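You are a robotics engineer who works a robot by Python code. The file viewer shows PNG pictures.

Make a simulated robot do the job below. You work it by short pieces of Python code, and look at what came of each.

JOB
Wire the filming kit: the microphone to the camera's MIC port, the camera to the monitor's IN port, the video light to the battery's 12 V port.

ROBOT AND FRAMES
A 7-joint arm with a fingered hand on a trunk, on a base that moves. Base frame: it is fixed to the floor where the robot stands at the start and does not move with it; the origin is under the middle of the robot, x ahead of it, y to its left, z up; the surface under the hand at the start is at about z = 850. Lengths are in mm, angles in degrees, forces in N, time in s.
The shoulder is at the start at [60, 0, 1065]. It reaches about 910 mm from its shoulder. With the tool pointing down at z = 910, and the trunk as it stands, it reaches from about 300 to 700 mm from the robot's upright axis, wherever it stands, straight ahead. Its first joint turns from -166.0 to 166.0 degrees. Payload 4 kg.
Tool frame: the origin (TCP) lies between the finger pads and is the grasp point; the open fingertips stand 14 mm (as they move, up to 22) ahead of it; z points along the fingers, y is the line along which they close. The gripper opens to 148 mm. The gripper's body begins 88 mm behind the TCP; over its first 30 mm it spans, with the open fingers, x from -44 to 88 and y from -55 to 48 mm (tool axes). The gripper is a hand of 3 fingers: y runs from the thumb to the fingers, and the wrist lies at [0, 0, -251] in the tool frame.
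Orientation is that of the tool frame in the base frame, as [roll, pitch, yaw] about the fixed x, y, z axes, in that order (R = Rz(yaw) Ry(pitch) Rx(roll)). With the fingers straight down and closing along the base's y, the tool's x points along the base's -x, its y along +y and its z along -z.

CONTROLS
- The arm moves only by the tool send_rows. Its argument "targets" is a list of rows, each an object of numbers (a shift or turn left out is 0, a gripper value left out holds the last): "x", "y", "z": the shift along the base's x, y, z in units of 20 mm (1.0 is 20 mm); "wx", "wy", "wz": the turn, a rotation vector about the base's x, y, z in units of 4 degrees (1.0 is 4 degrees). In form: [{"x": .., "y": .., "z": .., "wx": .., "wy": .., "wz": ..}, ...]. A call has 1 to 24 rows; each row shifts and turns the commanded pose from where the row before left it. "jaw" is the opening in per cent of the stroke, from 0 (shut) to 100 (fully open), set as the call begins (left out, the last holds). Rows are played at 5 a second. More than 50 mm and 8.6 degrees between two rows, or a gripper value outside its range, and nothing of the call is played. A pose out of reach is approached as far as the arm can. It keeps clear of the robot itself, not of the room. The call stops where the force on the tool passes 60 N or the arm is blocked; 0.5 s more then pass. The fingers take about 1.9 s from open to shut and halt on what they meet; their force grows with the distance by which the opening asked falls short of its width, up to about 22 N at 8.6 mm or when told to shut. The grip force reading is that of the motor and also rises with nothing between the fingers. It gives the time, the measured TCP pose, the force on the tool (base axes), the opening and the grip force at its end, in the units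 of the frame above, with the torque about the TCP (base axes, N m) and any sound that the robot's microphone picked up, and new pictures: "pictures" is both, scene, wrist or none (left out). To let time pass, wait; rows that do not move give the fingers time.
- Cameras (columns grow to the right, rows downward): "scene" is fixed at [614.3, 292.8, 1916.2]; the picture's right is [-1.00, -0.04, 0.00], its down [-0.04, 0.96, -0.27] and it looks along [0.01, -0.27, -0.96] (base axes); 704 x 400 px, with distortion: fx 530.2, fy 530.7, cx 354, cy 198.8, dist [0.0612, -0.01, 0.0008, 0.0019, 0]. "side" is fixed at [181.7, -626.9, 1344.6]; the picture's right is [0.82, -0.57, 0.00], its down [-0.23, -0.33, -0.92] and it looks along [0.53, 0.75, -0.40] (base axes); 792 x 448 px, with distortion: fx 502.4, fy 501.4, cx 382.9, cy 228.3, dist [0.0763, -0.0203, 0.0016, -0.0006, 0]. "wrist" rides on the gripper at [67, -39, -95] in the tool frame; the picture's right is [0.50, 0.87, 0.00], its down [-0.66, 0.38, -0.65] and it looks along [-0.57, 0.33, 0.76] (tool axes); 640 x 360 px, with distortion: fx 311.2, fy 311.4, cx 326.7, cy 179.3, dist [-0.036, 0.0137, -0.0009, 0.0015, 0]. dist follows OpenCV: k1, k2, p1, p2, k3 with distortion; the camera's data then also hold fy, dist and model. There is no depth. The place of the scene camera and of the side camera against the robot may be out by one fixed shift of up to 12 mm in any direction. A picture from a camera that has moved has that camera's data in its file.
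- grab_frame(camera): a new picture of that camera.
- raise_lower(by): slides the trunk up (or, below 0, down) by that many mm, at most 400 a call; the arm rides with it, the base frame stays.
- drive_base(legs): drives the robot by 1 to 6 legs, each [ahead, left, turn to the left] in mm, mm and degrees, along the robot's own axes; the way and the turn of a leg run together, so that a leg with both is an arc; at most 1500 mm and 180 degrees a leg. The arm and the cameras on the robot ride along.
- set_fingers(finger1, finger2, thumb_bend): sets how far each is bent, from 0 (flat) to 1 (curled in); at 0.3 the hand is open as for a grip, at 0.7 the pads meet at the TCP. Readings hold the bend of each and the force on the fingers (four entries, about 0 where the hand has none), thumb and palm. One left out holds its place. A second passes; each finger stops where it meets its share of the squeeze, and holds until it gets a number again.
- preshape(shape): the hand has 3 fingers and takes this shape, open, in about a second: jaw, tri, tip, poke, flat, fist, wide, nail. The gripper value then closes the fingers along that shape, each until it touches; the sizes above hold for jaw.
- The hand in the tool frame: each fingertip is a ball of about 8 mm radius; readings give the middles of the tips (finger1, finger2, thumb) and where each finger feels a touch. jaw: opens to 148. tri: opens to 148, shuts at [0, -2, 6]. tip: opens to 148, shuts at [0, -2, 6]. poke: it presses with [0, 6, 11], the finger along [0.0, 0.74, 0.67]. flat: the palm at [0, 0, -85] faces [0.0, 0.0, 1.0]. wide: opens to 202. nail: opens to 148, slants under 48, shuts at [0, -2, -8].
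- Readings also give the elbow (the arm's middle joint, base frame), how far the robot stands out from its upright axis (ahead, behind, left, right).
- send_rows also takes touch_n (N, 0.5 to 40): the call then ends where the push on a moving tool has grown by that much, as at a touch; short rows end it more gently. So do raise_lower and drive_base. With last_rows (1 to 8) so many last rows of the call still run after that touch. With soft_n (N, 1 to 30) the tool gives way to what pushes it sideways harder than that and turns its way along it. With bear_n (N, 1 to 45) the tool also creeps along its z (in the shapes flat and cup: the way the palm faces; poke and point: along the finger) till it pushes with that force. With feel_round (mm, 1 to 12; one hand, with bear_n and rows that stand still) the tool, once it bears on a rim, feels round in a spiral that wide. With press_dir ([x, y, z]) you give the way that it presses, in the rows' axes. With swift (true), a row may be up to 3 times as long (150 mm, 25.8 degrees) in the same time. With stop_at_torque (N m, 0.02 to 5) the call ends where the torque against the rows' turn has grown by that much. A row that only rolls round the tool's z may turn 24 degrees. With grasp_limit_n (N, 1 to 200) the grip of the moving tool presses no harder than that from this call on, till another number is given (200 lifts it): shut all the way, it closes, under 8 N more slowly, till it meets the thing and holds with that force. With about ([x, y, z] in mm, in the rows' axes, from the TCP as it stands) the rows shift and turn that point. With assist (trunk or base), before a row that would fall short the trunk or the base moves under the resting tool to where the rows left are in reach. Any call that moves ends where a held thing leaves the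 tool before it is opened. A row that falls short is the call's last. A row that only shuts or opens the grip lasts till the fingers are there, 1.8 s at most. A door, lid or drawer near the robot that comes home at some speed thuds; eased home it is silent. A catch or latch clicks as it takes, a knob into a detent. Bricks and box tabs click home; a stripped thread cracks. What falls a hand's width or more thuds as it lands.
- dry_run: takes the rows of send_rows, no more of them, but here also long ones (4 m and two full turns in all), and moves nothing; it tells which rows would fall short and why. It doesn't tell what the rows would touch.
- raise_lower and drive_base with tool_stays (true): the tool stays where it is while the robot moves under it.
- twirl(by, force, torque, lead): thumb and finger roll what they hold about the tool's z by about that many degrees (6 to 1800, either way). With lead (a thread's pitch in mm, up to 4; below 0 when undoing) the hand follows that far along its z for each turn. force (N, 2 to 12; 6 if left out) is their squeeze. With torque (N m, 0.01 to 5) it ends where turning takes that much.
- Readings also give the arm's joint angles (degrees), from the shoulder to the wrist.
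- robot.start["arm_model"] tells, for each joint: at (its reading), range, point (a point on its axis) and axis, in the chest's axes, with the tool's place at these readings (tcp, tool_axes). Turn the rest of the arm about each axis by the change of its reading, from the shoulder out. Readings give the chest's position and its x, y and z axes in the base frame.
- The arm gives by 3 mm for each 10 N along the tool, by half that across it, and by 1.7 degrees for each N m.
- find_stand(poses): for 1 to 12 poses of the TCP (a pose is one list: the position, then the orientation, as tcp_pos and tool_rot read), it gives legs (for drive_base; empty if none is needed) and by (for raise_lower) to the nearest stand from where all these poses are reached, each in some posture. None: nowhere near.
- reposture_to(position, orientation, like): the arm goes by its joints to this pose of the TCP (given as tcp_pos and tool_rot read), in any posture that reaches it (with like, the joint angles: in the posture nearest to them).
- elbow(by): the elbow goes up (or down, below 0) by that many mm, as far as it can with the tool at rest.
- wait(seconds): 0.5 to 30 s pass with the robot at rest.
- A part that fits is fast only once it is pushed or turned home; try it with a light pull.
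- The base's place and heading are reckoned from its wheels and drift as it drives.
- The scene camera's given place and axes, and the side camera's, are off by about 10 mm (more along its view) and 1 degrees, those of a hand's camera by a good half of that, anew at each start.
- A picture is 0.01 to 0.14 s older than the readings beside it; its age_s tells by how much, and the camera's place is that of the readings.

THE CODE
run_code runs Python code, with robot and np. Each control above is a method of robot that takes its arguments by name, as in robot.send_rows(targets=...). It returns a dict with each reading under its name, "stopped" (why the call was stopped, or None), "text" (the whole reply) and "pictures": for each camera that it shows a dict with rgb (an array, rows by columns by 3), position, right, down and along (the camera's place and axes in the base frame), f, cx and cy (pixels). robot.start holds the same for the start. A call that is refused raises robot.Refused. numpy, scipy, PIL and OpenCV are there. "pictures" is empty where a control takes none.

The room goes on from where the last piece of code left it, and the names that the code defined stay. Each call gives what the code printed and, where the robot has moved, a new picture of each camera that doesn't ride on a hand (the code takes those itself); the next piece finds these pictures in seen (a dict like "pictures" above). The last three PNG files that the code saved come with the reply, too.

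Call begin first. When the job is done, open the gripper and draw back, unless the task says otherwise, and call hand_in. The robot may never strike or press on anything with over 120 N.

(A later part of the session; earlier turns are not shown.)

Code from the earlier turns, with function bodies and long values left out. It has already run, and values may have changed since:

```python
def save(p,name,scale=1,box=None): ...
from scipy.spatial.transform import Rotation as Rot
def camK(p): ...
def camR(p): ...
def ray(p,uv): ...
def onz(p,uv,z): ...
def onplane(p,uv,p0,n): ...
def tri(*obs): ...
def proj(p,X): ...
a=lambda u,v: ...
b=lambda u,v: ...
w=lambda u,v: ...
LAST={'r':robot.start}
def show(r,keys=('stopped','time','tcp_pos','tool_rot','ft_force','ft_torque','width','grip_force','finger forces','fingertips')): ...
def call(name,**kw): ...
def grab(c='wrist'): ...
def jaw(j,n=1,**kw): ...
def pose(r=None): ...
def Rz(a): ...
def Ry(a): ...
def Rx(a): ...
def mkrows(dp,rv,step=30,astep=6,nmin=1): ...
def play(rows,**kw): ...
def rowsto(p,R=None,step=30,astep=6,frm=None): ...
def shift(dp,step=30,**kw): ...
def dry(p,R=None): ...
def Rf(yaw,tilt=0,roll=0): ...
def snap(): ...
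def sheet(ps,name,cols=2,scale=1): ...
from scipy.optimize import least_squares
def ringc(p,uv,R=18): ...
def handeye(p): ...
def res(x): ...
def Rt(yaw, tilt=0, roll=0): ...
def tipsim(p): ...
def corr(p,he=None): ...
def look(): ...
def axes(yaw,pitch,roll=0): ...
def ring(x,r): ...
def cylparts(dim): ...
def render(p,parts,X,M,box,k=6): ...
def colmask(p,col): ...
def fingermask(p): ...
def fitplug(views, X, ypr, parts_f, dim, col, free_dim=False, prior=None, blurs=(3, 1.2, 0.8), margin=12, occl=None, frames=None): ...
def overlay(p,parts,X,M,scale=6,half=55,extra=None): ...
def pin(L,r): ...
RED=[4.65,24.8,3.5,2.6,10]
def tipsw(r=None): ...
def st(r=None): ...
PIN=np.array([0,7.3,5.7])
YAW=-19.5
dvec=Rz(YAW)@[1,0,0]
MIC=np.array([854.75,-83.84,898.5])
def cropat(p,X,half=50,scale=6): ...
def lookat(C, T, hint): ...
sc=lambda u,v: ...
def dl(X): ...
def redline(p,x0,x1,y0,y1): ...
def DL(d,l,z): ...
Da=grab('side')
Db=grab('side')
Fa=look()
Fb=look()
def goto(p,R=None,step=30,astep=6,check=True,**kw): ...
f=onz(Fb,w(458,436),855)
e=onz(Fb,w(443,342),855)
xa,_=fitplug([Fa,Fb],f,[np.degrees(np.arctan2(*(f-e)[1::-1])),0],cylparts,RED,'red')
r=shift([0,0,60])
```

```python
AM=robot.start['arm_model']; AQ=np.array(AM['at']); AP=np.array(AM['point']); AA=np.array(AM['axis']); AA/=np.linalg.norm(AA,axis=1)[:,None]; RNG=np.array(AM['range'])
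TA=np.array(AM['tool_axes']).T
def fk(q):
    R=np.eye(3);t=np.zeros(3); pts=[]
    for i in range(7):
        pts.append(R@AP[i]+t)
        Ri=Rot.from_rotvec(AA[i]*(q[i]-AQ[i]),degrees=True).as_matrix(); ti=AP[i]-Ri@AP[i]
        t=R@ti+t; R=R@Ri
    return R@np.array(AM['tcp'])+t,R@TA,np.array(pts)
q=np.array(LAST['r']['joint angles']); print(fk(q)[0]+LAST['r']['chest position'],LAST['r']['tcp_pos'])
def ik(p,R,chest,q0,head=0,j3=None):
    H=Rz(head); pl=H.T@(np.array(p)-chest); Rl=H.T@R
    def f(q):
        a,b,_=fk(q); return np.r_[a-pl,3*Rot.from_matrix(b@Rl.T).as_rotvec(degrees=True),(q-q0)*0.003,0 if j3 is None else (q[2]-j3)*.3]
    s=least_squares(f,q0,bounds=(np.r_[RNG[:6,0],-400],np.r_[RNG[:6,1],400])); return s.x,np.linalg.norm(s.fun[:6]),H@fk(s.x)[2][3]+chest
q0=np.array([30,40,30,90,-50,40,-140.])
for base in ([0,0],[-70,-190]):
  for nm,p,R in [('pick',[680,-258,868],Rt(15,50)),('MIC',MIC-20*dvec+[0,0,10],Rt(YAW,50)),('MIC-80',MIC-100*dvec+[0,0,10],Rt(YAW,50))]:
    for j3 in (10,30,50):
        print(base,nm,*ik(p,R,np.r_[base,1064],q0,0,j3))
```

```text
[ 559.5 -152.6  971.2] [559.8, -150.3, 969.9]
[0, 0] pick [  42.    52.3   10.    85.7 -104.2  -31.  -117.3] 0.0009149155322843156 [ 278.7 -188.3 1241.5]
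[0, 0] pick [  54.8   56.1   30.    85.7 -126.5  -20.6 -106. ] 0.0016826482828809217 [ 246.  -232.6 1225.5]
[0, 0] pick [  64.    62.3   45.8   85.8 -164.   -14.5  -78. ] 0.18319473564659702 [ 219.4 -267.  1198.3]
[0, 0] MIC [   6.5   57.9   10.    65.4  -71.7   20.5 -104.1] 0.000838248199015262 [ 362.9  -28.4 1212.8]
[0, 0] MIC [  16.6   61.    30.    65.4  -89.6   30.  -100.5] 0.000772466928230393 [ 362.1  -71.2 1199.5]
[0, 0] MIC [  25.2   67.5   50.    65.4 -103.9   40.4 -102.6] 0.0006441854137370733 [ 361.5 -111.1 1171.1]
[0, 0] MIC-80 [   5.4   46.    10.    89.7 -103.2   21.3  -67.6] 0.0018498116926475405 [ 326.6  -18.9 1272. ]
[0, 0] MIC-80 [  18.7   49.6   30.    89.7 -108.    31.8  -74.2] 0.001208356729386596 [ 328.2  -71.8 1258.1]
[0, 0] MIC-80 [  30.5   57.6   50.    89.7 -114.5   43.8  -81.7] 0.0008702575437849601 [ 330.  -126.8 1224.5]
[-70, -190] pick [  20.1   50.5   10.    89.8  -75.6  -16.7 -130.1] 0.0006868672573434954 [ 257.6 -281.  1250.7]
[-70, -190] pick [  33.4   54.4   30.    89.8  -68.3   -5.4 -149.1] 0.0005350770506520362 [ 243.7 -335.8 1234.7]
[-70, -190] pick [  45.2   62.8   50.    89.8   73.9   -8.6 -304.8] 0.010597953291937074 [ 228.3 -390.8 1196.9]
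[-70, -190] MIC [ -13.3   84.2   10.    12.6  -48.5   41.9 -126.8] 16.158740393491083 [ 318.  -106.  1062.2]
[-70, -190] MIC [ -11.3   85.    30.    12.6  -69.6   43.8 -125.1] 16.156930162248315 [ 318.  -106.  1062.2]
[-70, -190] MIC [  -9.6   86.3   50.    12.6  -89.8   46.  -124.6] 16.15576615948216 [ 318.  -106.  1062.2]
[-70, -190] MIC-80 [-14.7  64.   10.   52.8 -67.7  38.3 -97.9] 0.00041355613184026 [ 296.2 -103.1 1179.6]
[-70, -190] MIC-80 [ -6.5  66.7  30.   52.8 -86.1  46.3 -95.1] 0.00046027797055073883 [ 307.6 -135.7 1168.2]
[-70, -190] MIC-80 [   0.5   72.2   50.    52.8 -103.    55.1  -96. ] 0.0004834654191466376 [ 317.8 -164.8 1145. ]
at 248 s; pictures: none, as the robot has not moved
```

```python
q0=np.array([30,30,30,90,-50,40,-140.])
for base,h in (([0,0],914),([0,0],814),([-30,-100],864)):
  for nm,p,R in [('pick',[680,-258,868],Rt(15,50)),('MIC',MIC-20*dvec+[0,0,10],Rt(YAW,50)),('MIC-80',MIC-100*dvec+[0,0,10],Rt(YAW,50))]:
    for j3 in (20,45,70):
        a,e,el=ik(p,R,np.r_[base,h],q0,0,j3); print(base,h,nm,a,round(e,1),el)
```

```text
[0, 0] 914 pick [  48.4   38.9   20.    82.4   46.3   34.9 -264.3] 0.0 [ 227.6 -170.  1154.5]
[0, 0] 914 pick [  63.2   45.3   45.    82.4   15.7   28.5 -244.3] 0.0 [ 199.1 -218.3 1132.5]
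[0, 0] 914 pick [  73.7   58.4   70.    82.5  -30.7   30.7 -211.8] 0.0 [ 175.  -272.1 1079.9]
[0, 0] 914 MIC [  10.8   48.7   20.    57.   -51.    34.9 -132.2] 0.0 [ 333.   -39.3 1110.6]
[0, 0] 914 MIC [  21.2   53.9   45.    57.   -74.9   43.9 -124.9] 0.0 [ 337.1  -80.2 1091.5]
[0, 0] 914 MIC [  28.3   63.4   70.    57.   -96.7   55.5 -123.8] 0.0 [ 346.2 -115.2 1053.8]
[0, 0] 914 MIC-80 [  11.9   34.    20.    83.1  -63.7   28.9 -112.2] 0.0 [ 274.7  -32.7 1174. ]
[0, 0] 914 MIC-80 [  27.2   39.9   45.    83.1  -81.1   39.7 -106.2] 0.0 [ 281.5  -85.  1155.8]
[0, 0] 914 MIC-80 [  38.2   52.4   70.    83.1  -98.1   55.  -106. ] 0.0 [ 296.8 -142.7 1109.7]
[0, 0] 814 pick [  47.7   33.5   20.    73.    36.1   45.2 -248.3] 0.0 [ 213.4 -150.4 1076. ]
[0, 0] 814 pick [  61.7   38.8   45.    73.    12.8   41.  -234.8] 0.0 [ 192.1 -191.3 1060.4]
[0, 0] 814 pick [  71.6   49.6   70.    73.   -19.9   41.8 -214.7] 0.0 [ 176.2 -240.1 1022.9]
[0, 0] 814 MIC [   8.1   48.9   20.    38.3  -38.8   49.4 -148.2] 0.0 [ 335.3  -26.8 1009.6]
[0, 0] 814 MIC [  15.6   52.6   45.    38.3  -62.5   55.  -142.5] 0.0 [339.6 -51.3 998.2]
[0, 0] 814 MIC [  20.4   58.9   70.    38.3  -86.    62.5 -140.1] 0.0 [348.2 -71.  977.2]
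[0, 0] 814 MIC-80 [  11.1   30.    20.    71.3  -44.3   39.  -133.5] 0.0 [ 256.9  -25.9 1088.4]
[0, 0] 814 MIC-80 [  25.3   34.9   45.    71.3  -63.1   46.6 -125.3] 0.0 [ 264.4  -68.1 1075.4]
[0, 0] 814 MIC-80 [  35.3   45.    70.    71.3  -82.9   58.5 -120.7] 0.0 [ 281.5 -114.8 1043.2]
[-30, -100] 864 pick [  37.9   31.6   20.    85.3   40.7   29.9 -249.1] 0.0 [ 199.8 -216.6 1133. ]
[-30, -100] 864 pick [  53.7   37.3   45.    85.3    9.9   25.1 -227.5] 0.0 [ 183.7 -266.  1116.2]
[-30, -100] 864 pick [  65.2   49.8   70.    85.4  -36.1   28.7 -194.3] 0.0 [ 172.4 -326.3 1072.1]
[-30, -100] 864 MIC [  -4.9   63.9   20.    17.5  -45.6   57.  -143.6] 0.0 [345.2 -60.8 981.6]
[-30, -100] 864 MIC [  -1.6   65.8   45.    17.5  -70.4   60.1 -141.3] 0.0 [346.8 -65.6 978.8]
[-30, -100] 864 MIC [   0.5   68.8   70.    17.5  -94.8   63.8 -140.7] 0.0 [348.7 -68.8 974.1]
[-30, -100] 864 MIC-80 [  -0.7   39.6   20.    64.4  -56.3   44.  -118.6] 0.0 [ 270.8  -84.6 1101.7]
[-30, -100] 864 MIC-80 [  11.5   44.8   45.    64.4  -75.6   53.3 -113.1] 0.0 [ 285.7 -125.7 1084.7]
[-30, -100] 864 MIC-80 [  19.8   54.9   70.    64.4  -95.5   65.6 -112. ] 0.0 [ 307.5 -163.8 1047.5]
at 248 s; pictures: none, as the robot has not moved
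```

```python
r=goto([580,-200,1020],Rt(-40,30),step=25); print(r['joint angles'])
r=call('preshape',shape='tip')
r=call('set_fingers',finger1=0.55,finger2=0.55,thumb_bend=1.0); r=call('wait',seconds=2.5)
r=call('set_fingers',finger1=0.63,finger2=0.63); st()
def eul(R): return Rot.from_matrix(R).as_euler('xyz',degrees=True).tolist()
r=goto([660,-250,940],Rt(-20,50),step=25); print(r['joint angles'])
print(dry([660,-260,930],Rt(15,50)))
B1=look(); save(B1,'a.png',2)
```

```text
[67.6, 36.2, 71.8, 101.3, -66.3, 55.3, -112.0]
t 256.1 tcp [580.6, -199.9, 1021.0] F [-0.13, 0.1, 0.08] T [0.02, -0.03, -0.04] ff [0.0, 0.1, 0.0, 0.0, 0.0, 0.0] tips [[17.3, 11.7, 5.8], [-19.2, 10.9, 5.9]] bend [0.63, 0.63, 1.0] 
[65.9, 49.0, 58.4, 105.0, -116.4, 28.4, -92.5]
every row is in reach
fingertips at the last pose, as now bent (base frame): [[665.0, -279.0, 919.0], [655.0, -243.0, 918.0], [616.0, -273.0, 933.0]]
at 258 s; pictures: scene, side, a.png
```

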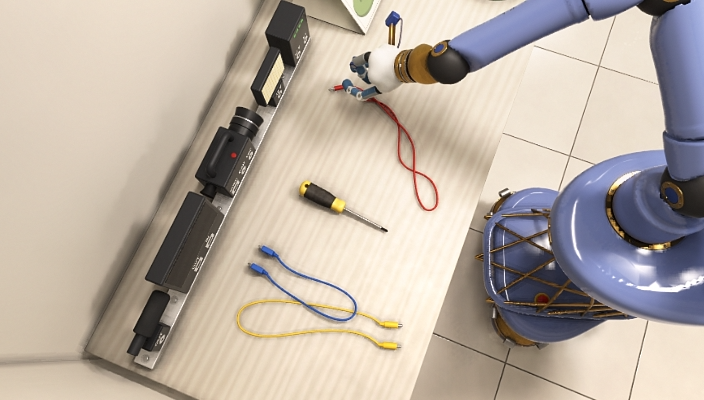

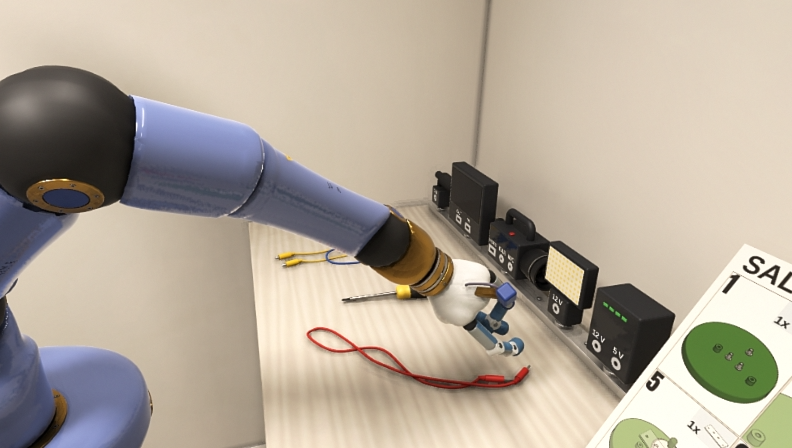

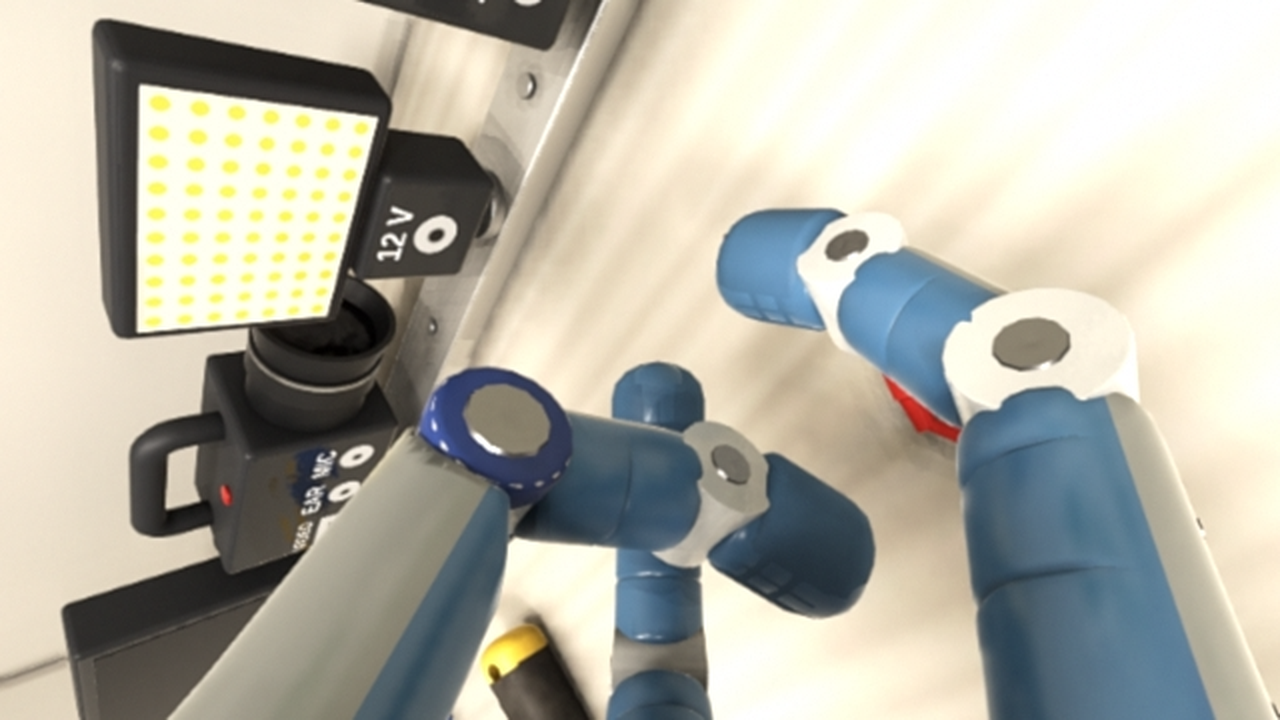

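```python
def tcp_for(front,yaw,tilt,back,zt,pin=PIN):
    R=Rt(yaw,tilt); G=np.array(front,float)-back*axes(yaw,0)[:,0]; T=G-R@pin; T[2]=zt; return T,R
T,R=tcp_for([696,-255,855],14,50,45,900); r=goto(T,R,step=10,astep=4); r=call('wait',seconds=.5); print(r['joint angles']); B1=look()
T,R=tcp_for([696,-255,855],14,50,18,886); r=goto(T,R,step=10,astep=4); r=call('wait',seconds=.5); B2=look()
ZP=855.5
for B in (B1,B2):
    x,_=fitplug([B],[696,-255,ZP],[14,0],cylparts,RED,'red',prior=lambda x:np.array([(x[2]-ZP)*5,(x[4])*1])); print(x,B['tcpc'],B['tcp'])
x2,_=fitplug([B1,B2,Fa,Fb],x[:3],x[3:],cylparts,RED,'red'); print(x2)
sheet([overlay(B,cylparts(RED)+pin(14,1.75),x[:3],axes(*x[3:5]),4,85) for B in (B1,B2)],'a.png')
```

```text
[54.0, 47.0, 23.3, 91.4, -117.8, -26.1, -109.3]
[ 697.3 -256.2  855.5   16.3   -0.1] [ 654.6 -267.7  900. ] [ 654.  -266.6  900.8]
[ 696.6 -256.7  855.5   15.     0.3] [ 678.8 -261.   886.5] [ 679.7 -259.5  884.7]
[ 696.8 -256.1  854.9   14.9    1.4]
at 262 s; pictures: scene, side, a.png
```

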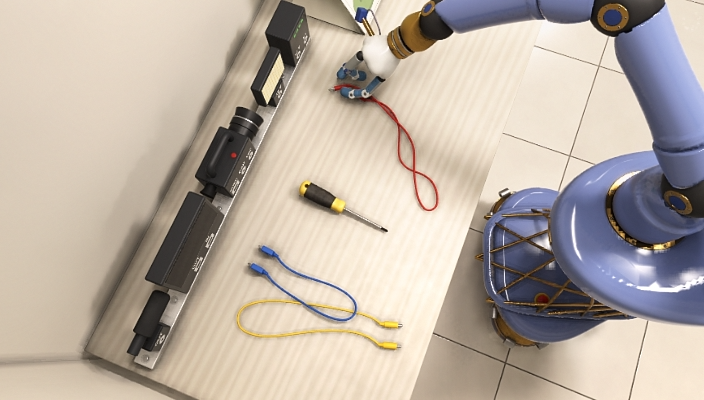

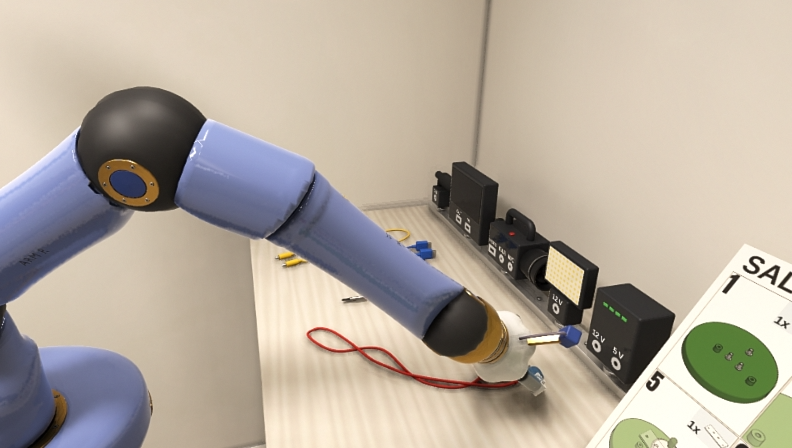

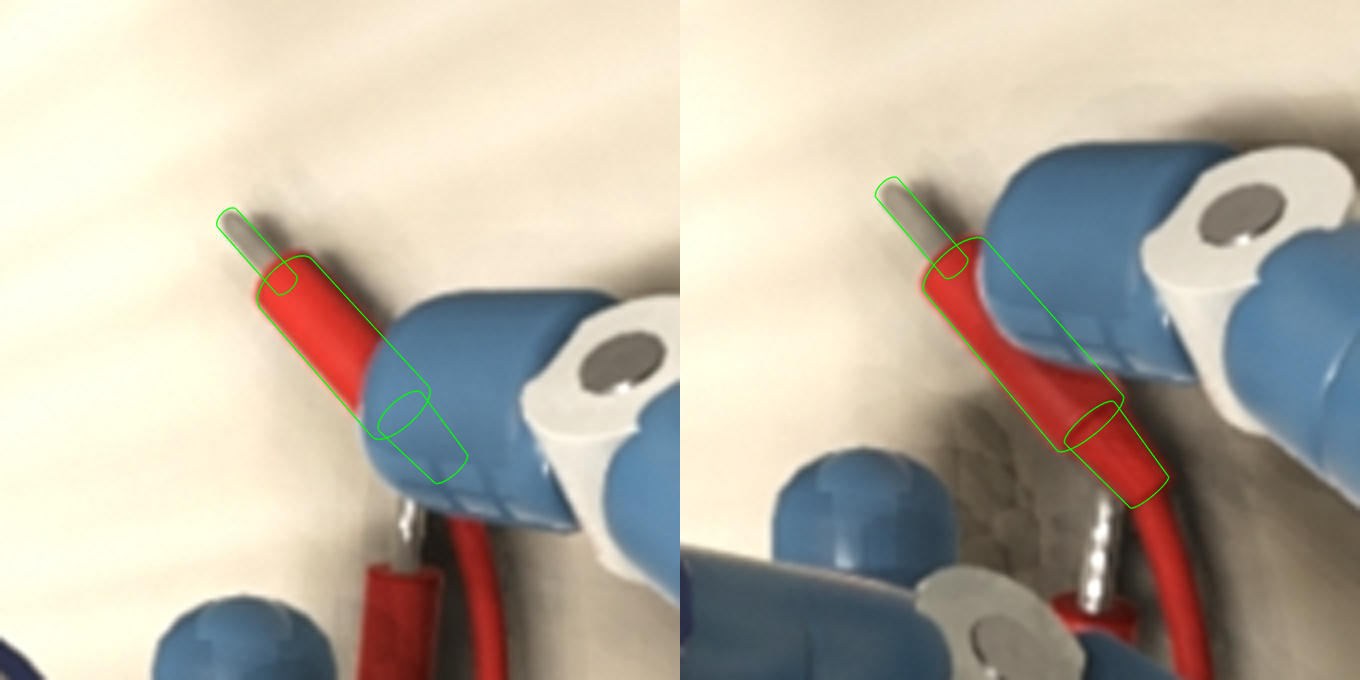

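```python
def hf(v,tilt):  # tool vector -> (fwd,left,up)
    return Rt(0,tilt)@np.array(v,float)
import re
def touches(r=None):
    r=r or LAST['r']; t=r.get('touch'); return t
def st2(tilt,r=None):
    r=r or LAST['r']; tp=np.array(r['fingertips']); t=r.get('touch')
    s=f"z {r['tcp_pos'][2]} F {r.get('mean force',r['ft_force'])} ff {r['finger forces'][:2]} tips {hf(tp[0],tilt)} {hf(tp[1],tilt)}"
    if t is not None:
        s+=' touch '+' '.join(str(hf(x,tilt)) if x is not None and not isinstance(x,str) and len(x)==3 else '-' for x in t)
    print(s, (r['stopped'] or '')[:40], r.get('heard',''))
r=shift([1.2,-0.1,-10]); r=call('set_fingers',finger1=0.65,finger2=0.65); st2(50)
r=shift([0,0,-12],step=.7,touch_n=1.5); st2(50); print(r.get('touch'))
for v in (0.66,0.67,0.68):
    r=call('set_fingers',finger1=v,finger2=v); st2(50)
    if r['mean force'][2]<2.0:
        r=shift([0,0,-2.5],step=.4,touch_n=max(.8,2.2-r['mean force'][2])); r=call('wait',seconds=.5); st2(50)
B3=look(); save(B3,'a.png',4,(200,60,460,260))
```

```text
z 875.7 F [0.08, 0.09, 0.09] ff [0.0, 0.0] tips [ -1.5 -15.4 -10.8] [-0.2 15.8 -9.7]  
STOPPED stopped in row 12: the force on the tool changed by as much as was asked; the commanded pose now lies on the row's line, as far along as the tool got
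z 870.2 F [0.3, 1.7, 1.0] ff [0.8, 0.8] tips [ -2.  -14.6  -9.8] [-2.1 15.4 -9.7] touch [ -3.3 -16.9 -19. ] [ -2.   18.1 -19.2] - stopped in row 12: the force on the tool 
[[16.9, 16.7, 9.7], [-18.1, 16.0, 10.8], None]
z 869.8 F [-0.08, -0.03, 0.41] ff [0.0, 0.0] tips [ -0.5 -13.4 -10.3] [ 1.2 13.  -9.4]  
STOPPED stopped in row 5: the force on the tool changed by as much as was asked; the commanded pose now lies on the row's line, as far along as the tool got
z 869.8 F [0.39, 0.6, 3.28] ff [1.6, 1.3] tips [ -2.1 -14.8 -10.1] [ -0.6  13.  -10.7] touch [ -3.  -16.8 -18.8] [ -1.7  16.1 -18.4] -  
z 869.8 F [0.24, 0.35, 1.27] ff [0.7, 2.6] tips [ -3.  -11.7  -9.8] [ -3.5  11.5 -10.6] touch [ -3.9 -13.9 -18.2] [ -3.   13.7 -17.9] -  
STOPPED stopped in row 1: the force on the tool changed by as much as was asked; the commanded pose now lies on the row's line, as far along as the tool got
z 868.4 F [0.75, -0.05, 1.99] ff [0.2, 0.0] tips [ -0.7 -13.5  -9.7] [-0.6 11.7 -9.8]  
z 868.6 F [0.17, -0.12, 0.72] ff [1.8, 1.3] tips [  2.3 -11.2  -9. ] [-0.   8.2 -8.9] touch [  2.1  -5.9 -11.4] [  0.2   4.4 -12.5] -  
STOPPED stopped in row 5: the force on the tool changed by as much as was asked; the commanded pose now lies on the row's line, as far along as the tool got
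z 867.9 F [0.51, 0.1, 1.75] ff [2.4, 1.7] tips [-0.3 -8.6 -8.2] [-0.4 11.  -7.9] touch [  1.3  -4.7 -11.1] [  0.3   4.7 -10.1] -
at 275 s; pictures: scene, side, a.png
```

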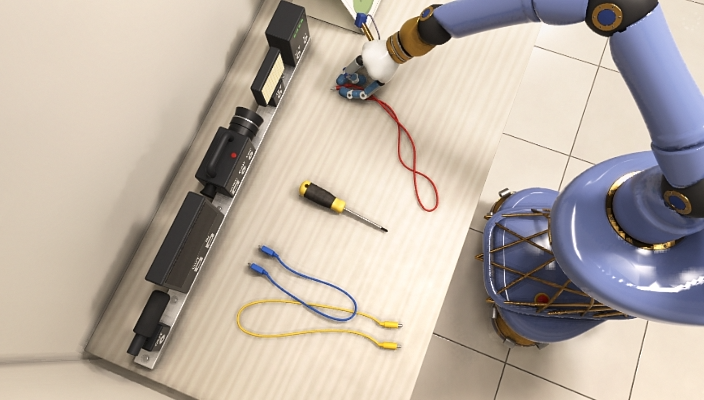

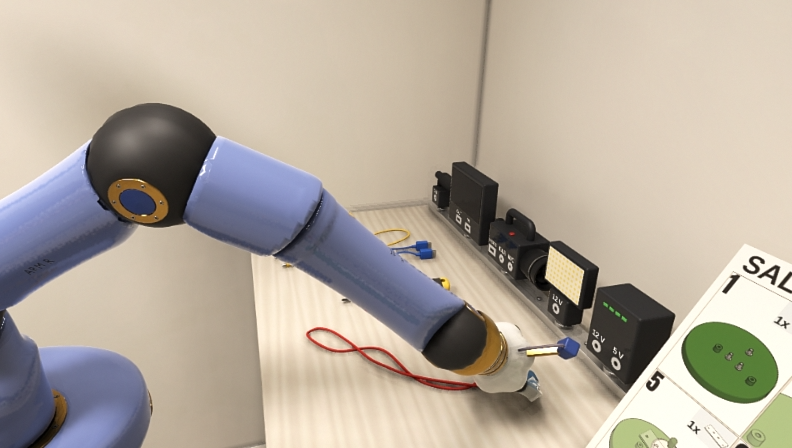

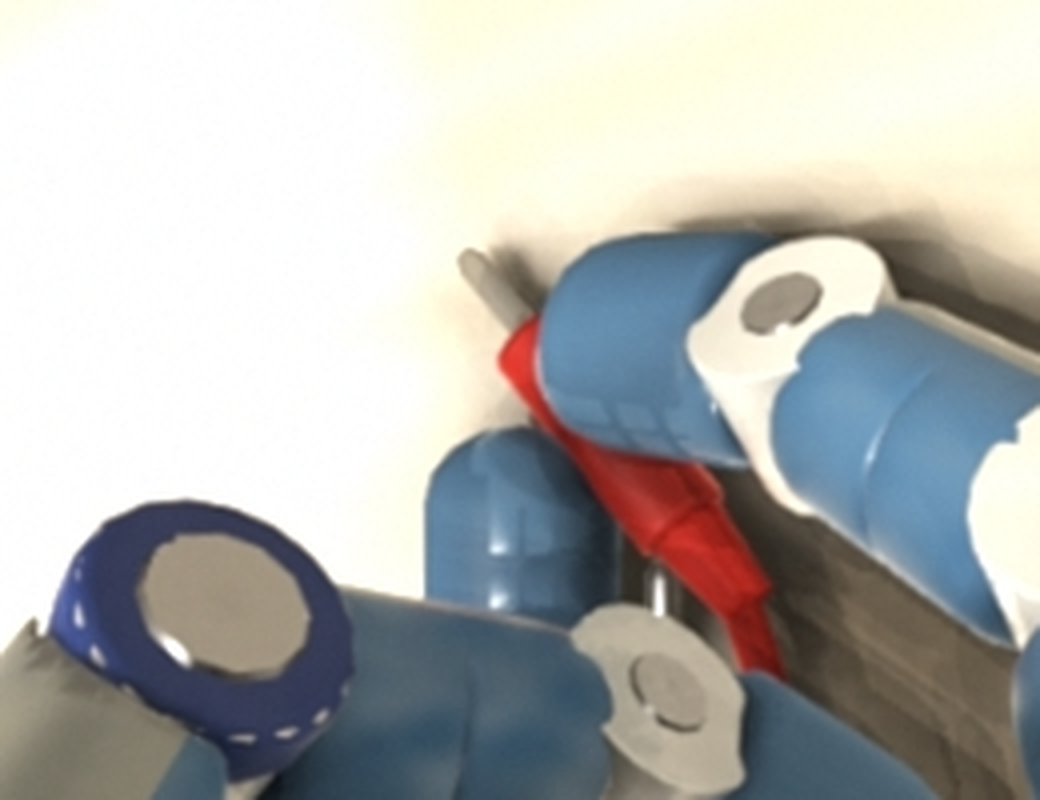

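```python
def handframe(p,tilt): return (p['tcpc'],p['Rc']@Rt(0,tilt).T)
def inhand(p,tilt,dim,col,x0,lat=0.0,fw=0.0,extra=None,parts_f=None):
    def prior(x):
        a=axes(x[3],x[4])[:,0]; s=(fw-x[0])/a[0]; y=x[1]+s*a[1]
        return np.r_[(y-lat)*1.5,x[3]*0.05,[] if extra is None else extra(x)]
    x,_=fitplug([p],x0[:3],x0[3:5],parts_f or cylparts,dim,col,prior=prior,frames=[handframe(p,tilt)],blurs=(2.5,1.2,0.8))
    return x
def ov_hand(p,tilt,x,parts,scale=6,half=65):
    o,Rr=handframe(p,tilt); return overlay(p,parts,o+Rr@x[:3],Rr@axes(x[3],x[4]),scale,half)
x=inhand(B3,50,RED,'red',[15,0,-13,0,-3]); print(x)
save(ov_hand(B3,50,x,cylparts(RED)+pin(14,1.75),7),'a.png')
```

```text
[ 12.9  -1.4 -12.4  -4.5   7. ]
at 275 s; pictures: a.png
```

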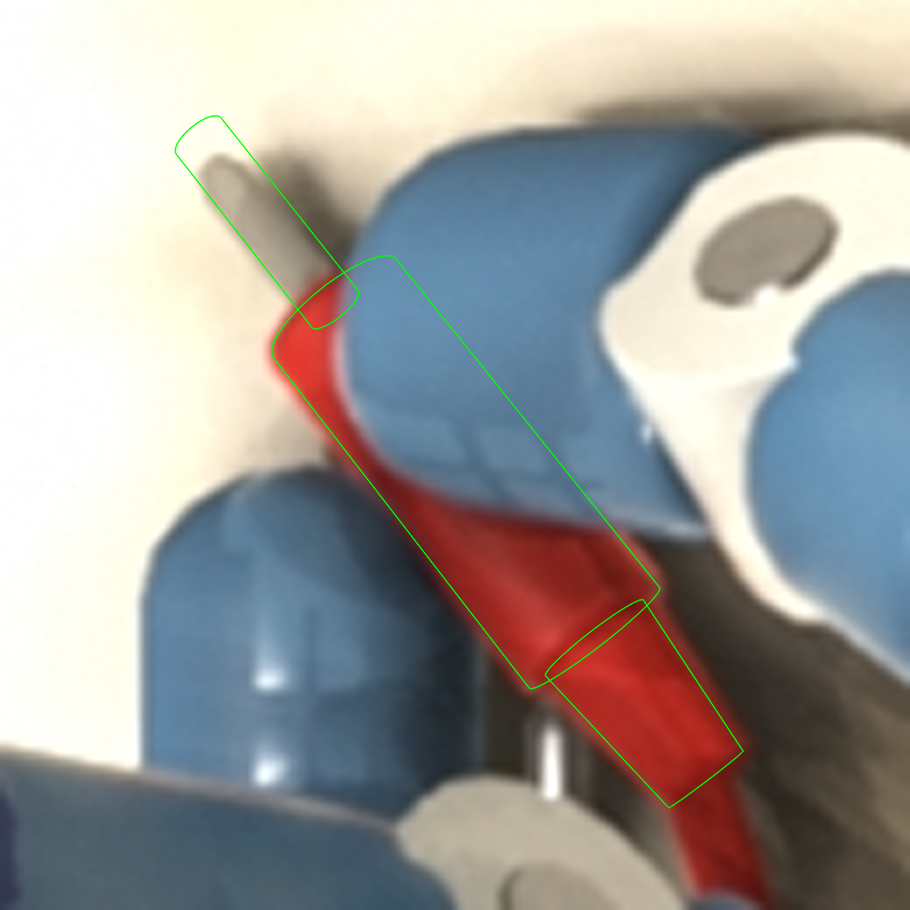

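```python
ims=[B3['rgb'][80:250,260:430]]
r=call('set_fingers',finger1=0.695,finger2=0.695); st2(50); ims.append(look()['rgb'][80:250,260:430])
r=shift([0,0,3],step=1); r=call('wait',seconds=.5); st2(50); ims.append(look()['rgb'][80:250,260:430])
r=shift([0,0,8],step=2); r=call('wait',seconds=2); st2(50); B4=look(); ims.append(B4['rgb'][80:250,260:430])
sheet(ims,'a.png',2,3.5); print(B3['tcpc'],B4['tcpc'])
```

```text
z 867.3 F [0.03, -0.19, 1.89] ff [4.5, 4.0] tips [ 3.1 -9.6 -6.9] [ 3.6  8.5 -7.2] touch [ 3.3 -4.2 -9.9] [  3.8   3.2 -10.6] -  
z 871.6 F [-0.02, 0.34, 0.66] ff [3.9, 4.0] tips [ 2.  -7.6 -8.8] [ 2.8  8.1 -7.8] touch [  3.9  -3.7 -13.2] [  3.8   3.1 -14. ] -  
z 878.8 F [0.03, -0.05, 0.07] ff [4.0, 4.0] tips [ 1.6 -8.3 -9.3] [ 2.8  8.1 -7.8] touch [  4.8  -4.1 -16.2] [  6.1   4.7 -14.9] -  
[ 680.5 -261.3  868.6] [ 681.7 -262.2  878.7]
at 281 s; pictures: scene, side, a.png
```

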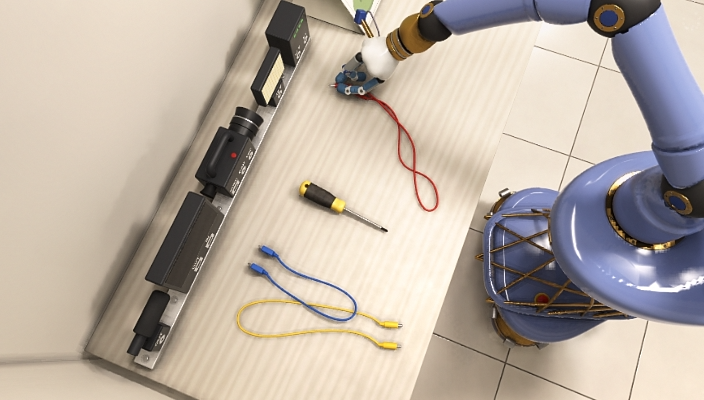

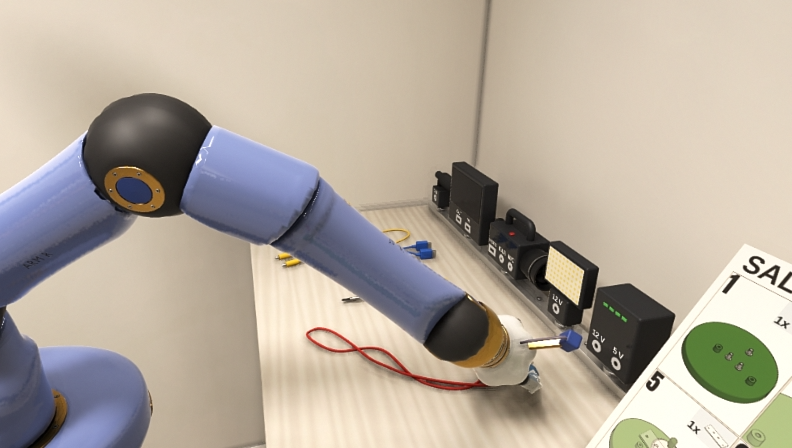

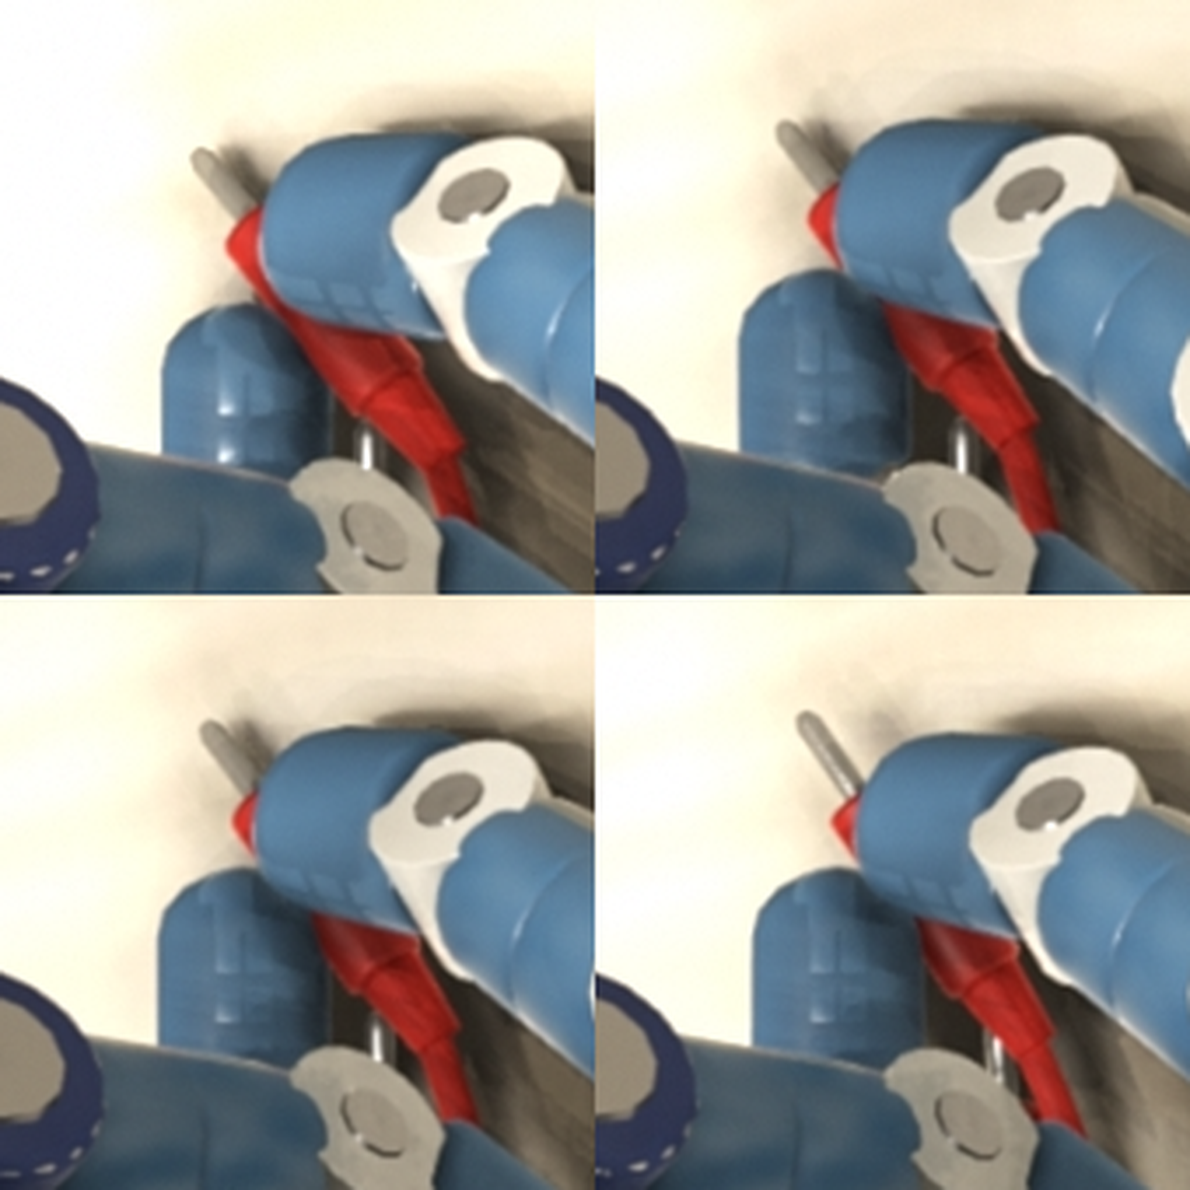

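```python
r=shift([0,0,-6],step=2); r=shift([0,0,-8],step=.7,touch_n=1.2); st2(50)
r=call('set_fingers',finger1=0.67,finger2=0.67); r=call('set_fingers',finger1=0.64,finger2=0.64); st2(50)
r=shift([0,0,6],step=2); r=call('wait',seconds=.5); B5=look()
x,_=fitplug([B5],[699,-256,ZP],[10,0],cylparts,RED,'red',prior=lambda x:np.array([(x[2]-ZP)*5,(x[4])*1])); print(x,B5['tcpc'])
save(overlay(B5,cylparts(RED)+pin(14,1.75),x[:3],axes(*x[3:5]),6,75),'a.png')
```

```text
STOPPED stopped in row 5: the force on the tool changed by as much as was asked; the commanded pose now lies on the row's line, as far along as the tool got
z 871.2 F [-0.6, 0.3, 1.0] ff [3.9, 3.8] tips [ 1.6 -8.3 -9.3] [ 2.8  8.1 -7.8] touch [  4.1  -3.8 -15.8] [  5.6   4.2 -14.9] - stopped in row 5: the force on the tool  
z 871.0 F [-0.05, -0.23, 0.21] ff [0.0, 0.0] tips [ -0.4 -17.5 -10.5] [ -0.4  17.  -12. ]  
[ 695.2 -258.3  855.5    5.8    0. ] [ 681.  -260.8  878.2]
at 287 s; pictures: scene, side, a.png
```

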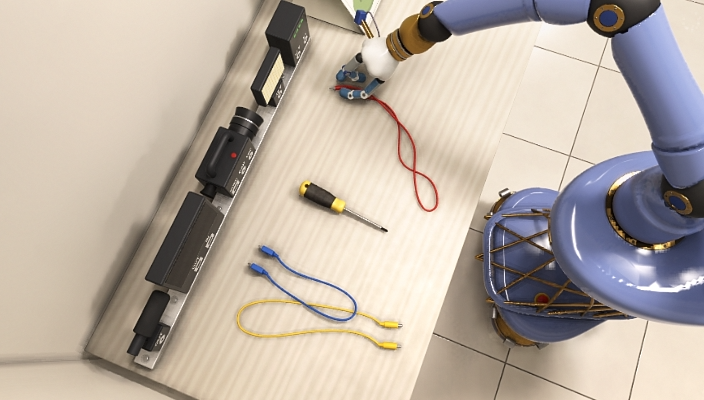

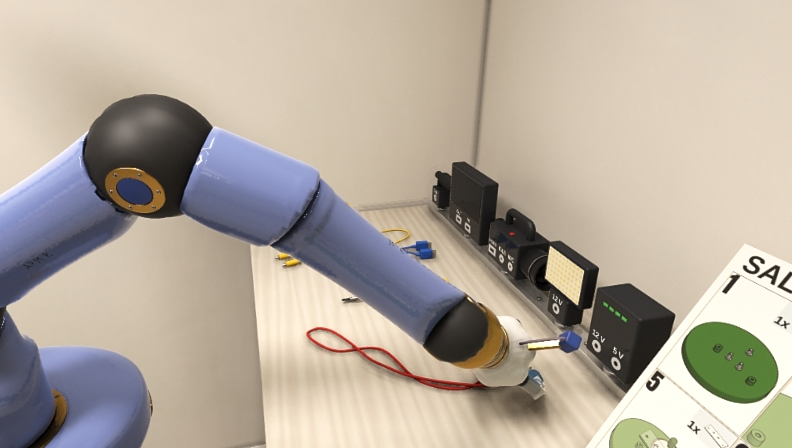

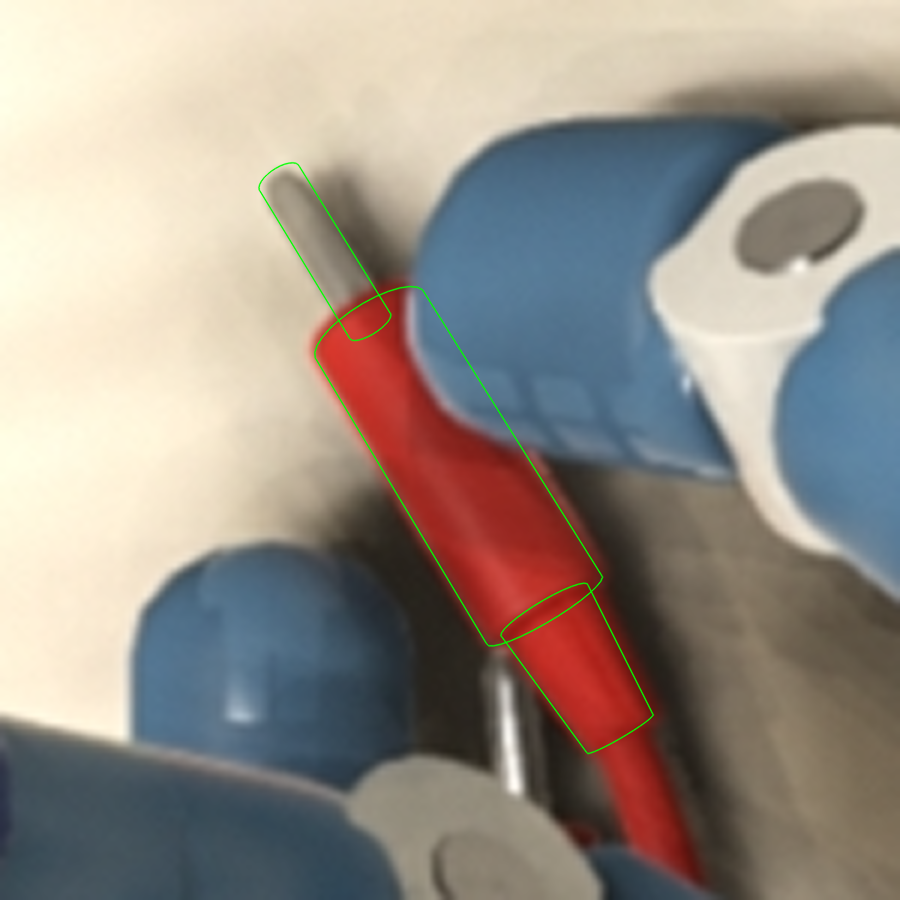

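```python
def relmove(p,T,R,step=5,astep=2,**kw):   # move by the camera-derived pose of picture p
    return play(mkrows(np.array(T)-p['tcpc'],Rot.from_matrix(R@p['Rc'].T).as_rotvec(degrees=True),step,astep),**kw)
def fingers(v,v2=None): return call('set_fingers',finger1=v,finger2=v if v2 is None else v2)
def touchdown(n=1.5,dist=12,step=.7):
    rows=mkrows([0,0,-dist],[0,0,0],step)[:24]
    return call('send_rows',targets=rows,touch_n=n)
def closeon(tilt,vs,vend):
    for v in vs:
        r=fingers(v)
        if r['mean force'][2]<1.2: r=touchdown(1.2,2.4,.4)
        st2(tilt)
    r=fingers(vend); st2(tilt)
TILT=45
T,R=tcp_for(x[:3],x[3],TILT,17,877,np.array([0,6.5,5.7])); r=relmove(B5,T,R)
r=fingers(0.65); r=touchdown(); st2(TILT)
closeon(TILT,(0.665,0.675),0.69)
r=shift([0,0,3],step=1); r=shift([0,0,10],step=2); r=call('wait',seconds=1); st2(TILT); B6=look()
x=inhand(B6,TILT,RED,'red',[17,0,-14,0,0],fw=3); print(x)
save(ov_hand(B6,TILT,x,cylparts(RED)+pin(13.5,1.75),7),'a.png')
```

```text
z 869.3 F [0.9, -0.4, 1.8] ff [1.2, 1.0] tips [ -1.3 -13.7 -10.7] [-1.3 15.3 -9.8] touch [  1.9  -9.6 -19.6] [  2.1  10.7 -19.2] - stopped in row 15: the force on the tool 
z 868.9 F [-0.07, -0.3, 1.3] ff [0.0, 0.0] tips [ -0.5 -14.5  -9. ] [-1.6 13.4 -9.7]  
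z 868.6 F [1.6, 0.0, 1.5] ff [1.1, 0.2] tips [ -0.7 -11.1  -8.8] [ 0.2 12.  -8.4] touch [  1.3  -5.8 -16.4] - - stopped in row 6: the force on the tool  
z 869.0 F [0.25, 0.08, 1.53] ff [4.2, 3.9] tips [ 1.6 -6.9 -7.4] [-0.4  9.8 -8.8] touch [  3.7  -3.4 -12.6] [  0.1   5.3 -10.6] -  
STOPPED stopped in row 5: the held thing left the tool; the commanded pose is now the measured one
z 878.3 F [0.36, -0.03, -0.15] ff [0.0, 0.1] tips [-0.1 -8.  -7.7] [ 1.4  8.5 -6.6]  
[ 17.7  -3.9 -21.7 -18.9  19.6]
at 301 s; pictures: scene, side, a.png
```

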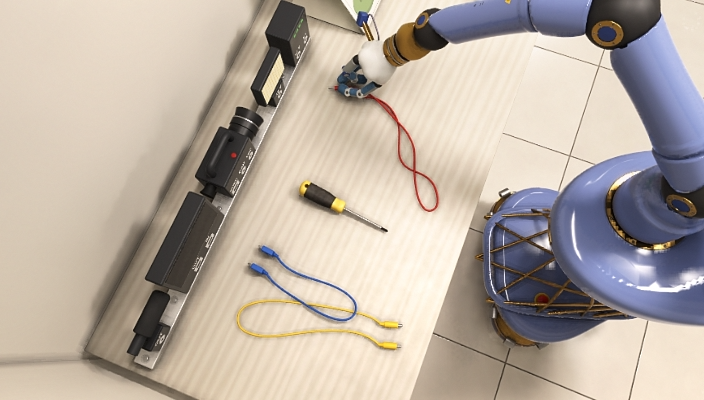

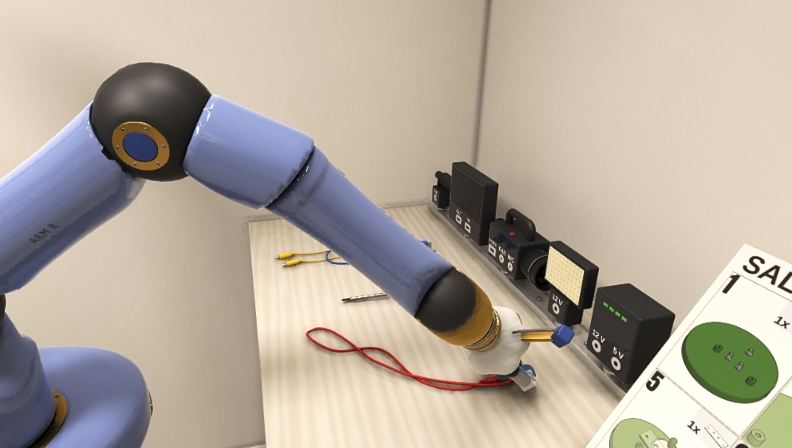

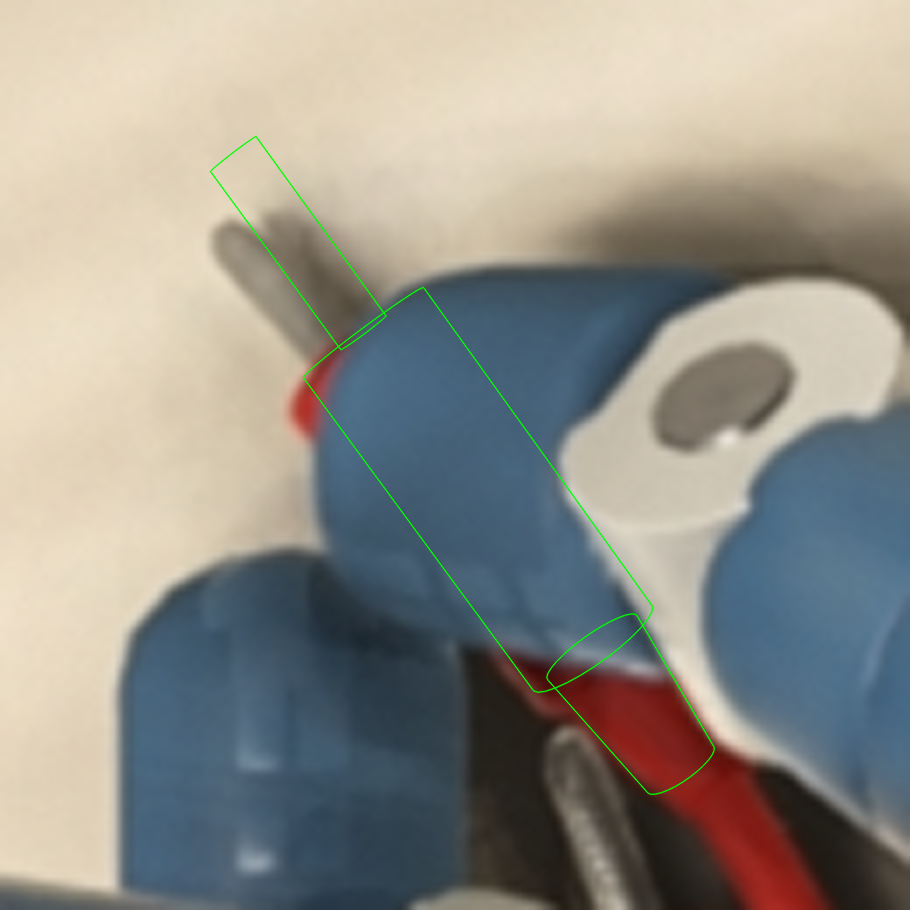

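```python
def fit_table(p,front,yaw,dim=None,col='red',z=None):
    z=z or ZP
    x,_=fitplug([p],[front[0],front[1],z],[yaw,0],cylparts,dim or RED,col,prior=lambda x:np.array([(x[2]-z)*5,(x[4])*1])); return x
r=fingers(0.64); r=call('wait',seconds=.5); B5=look()
x=fit_table(B5,[696,-258],6); print(x,B5['tcpc'])
ima=overlay(B5,cylparts(RED)+pin(13.5,1.75),x[:3],axes(*x[3:5]),5,65)
T,R=tcp_for(x[:3],x[3],TILT,17,877,np.array([0,6.5,5.7])); r=relmove(B5,T,R)
r=fingers(0.65); r=touchdown(); st2(TILT)
closeon(TILT,(0.665,0.675),0.72)
r=shift([0,0,3],step=1); st2(TILT); r=shift([0,0,10],step=2); r=call('wait',seconds=1); st2(TILT); B6=look()
x=inhand(B6,TILT,RED,'red',[17,0,-14,0,0],fw=3); print(x)
sheet([ima,ov_hand(B6,TILT,x,cylparts(RED)+pin(13.5,1.75),5)],'a.png')
```

```text
[ 694.1 -259.   855.5    6.1   -0. ] [ 677.2 -260.4  878.2]
z 869.0 F [1.2, -0.2, 2.7] ff [1.1, 1.4] tips [ -2.1 -15.1 -10.7] [ -2.8  15.3 -10.6] touch [  1.9 -10.7 -19.2] [  2.3  11.2 -20.2] - stopped in row 15: the force on the tool 
z 868.0 F [-0.4, 0.1, 2.4] ff [0.5, 2.1] tips [ -0.4 -12.7  -8.6] [-0.1 13.2 -9.3] touch [  3.   -9.8 -18.4] [  4.4   8.9 -18.4] - stopped in row 4: the force on the tool  
z 868.8 F [0.09, 0.19, 1.51] ff [0.7, 0.2] tips [ -2.2 -13.9  -9.3] [-0.5  9.9 -9. ] touch [ -3.6 -15.8 -17.7] - -  
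z 869.2 F [-0.36, 0.03, 0.71] ff [6.7, 8.6] tips [  5.8 -13.6  -6.5] [-1.4  3.1 -6.5] touch [  4.3  -9.8 -11.1] [  2.6  -0.1 -13.1] -  
STOPPED stopped in row 3: the held thing left the tool; the commanded pose is now the measured one
z 871.0 F [0.0, -1.3, 2.1] ff [0.1, 0.0] tips [ 5.4 -6.2 -3.3] [-0.3  5.9 -5.4] stopped in row 3: the held thing left th 
z 881.6 F [0.15, 0.27, 0.11] ff [0.1, 0.0] tips [ 4.4 -5.  -5.2] [ 0.7  6.4 -6.8]  
[ 257.5  118.6 -267.7   25.   -46.4]
at 317 s; pictures: scene, side, a.png
```

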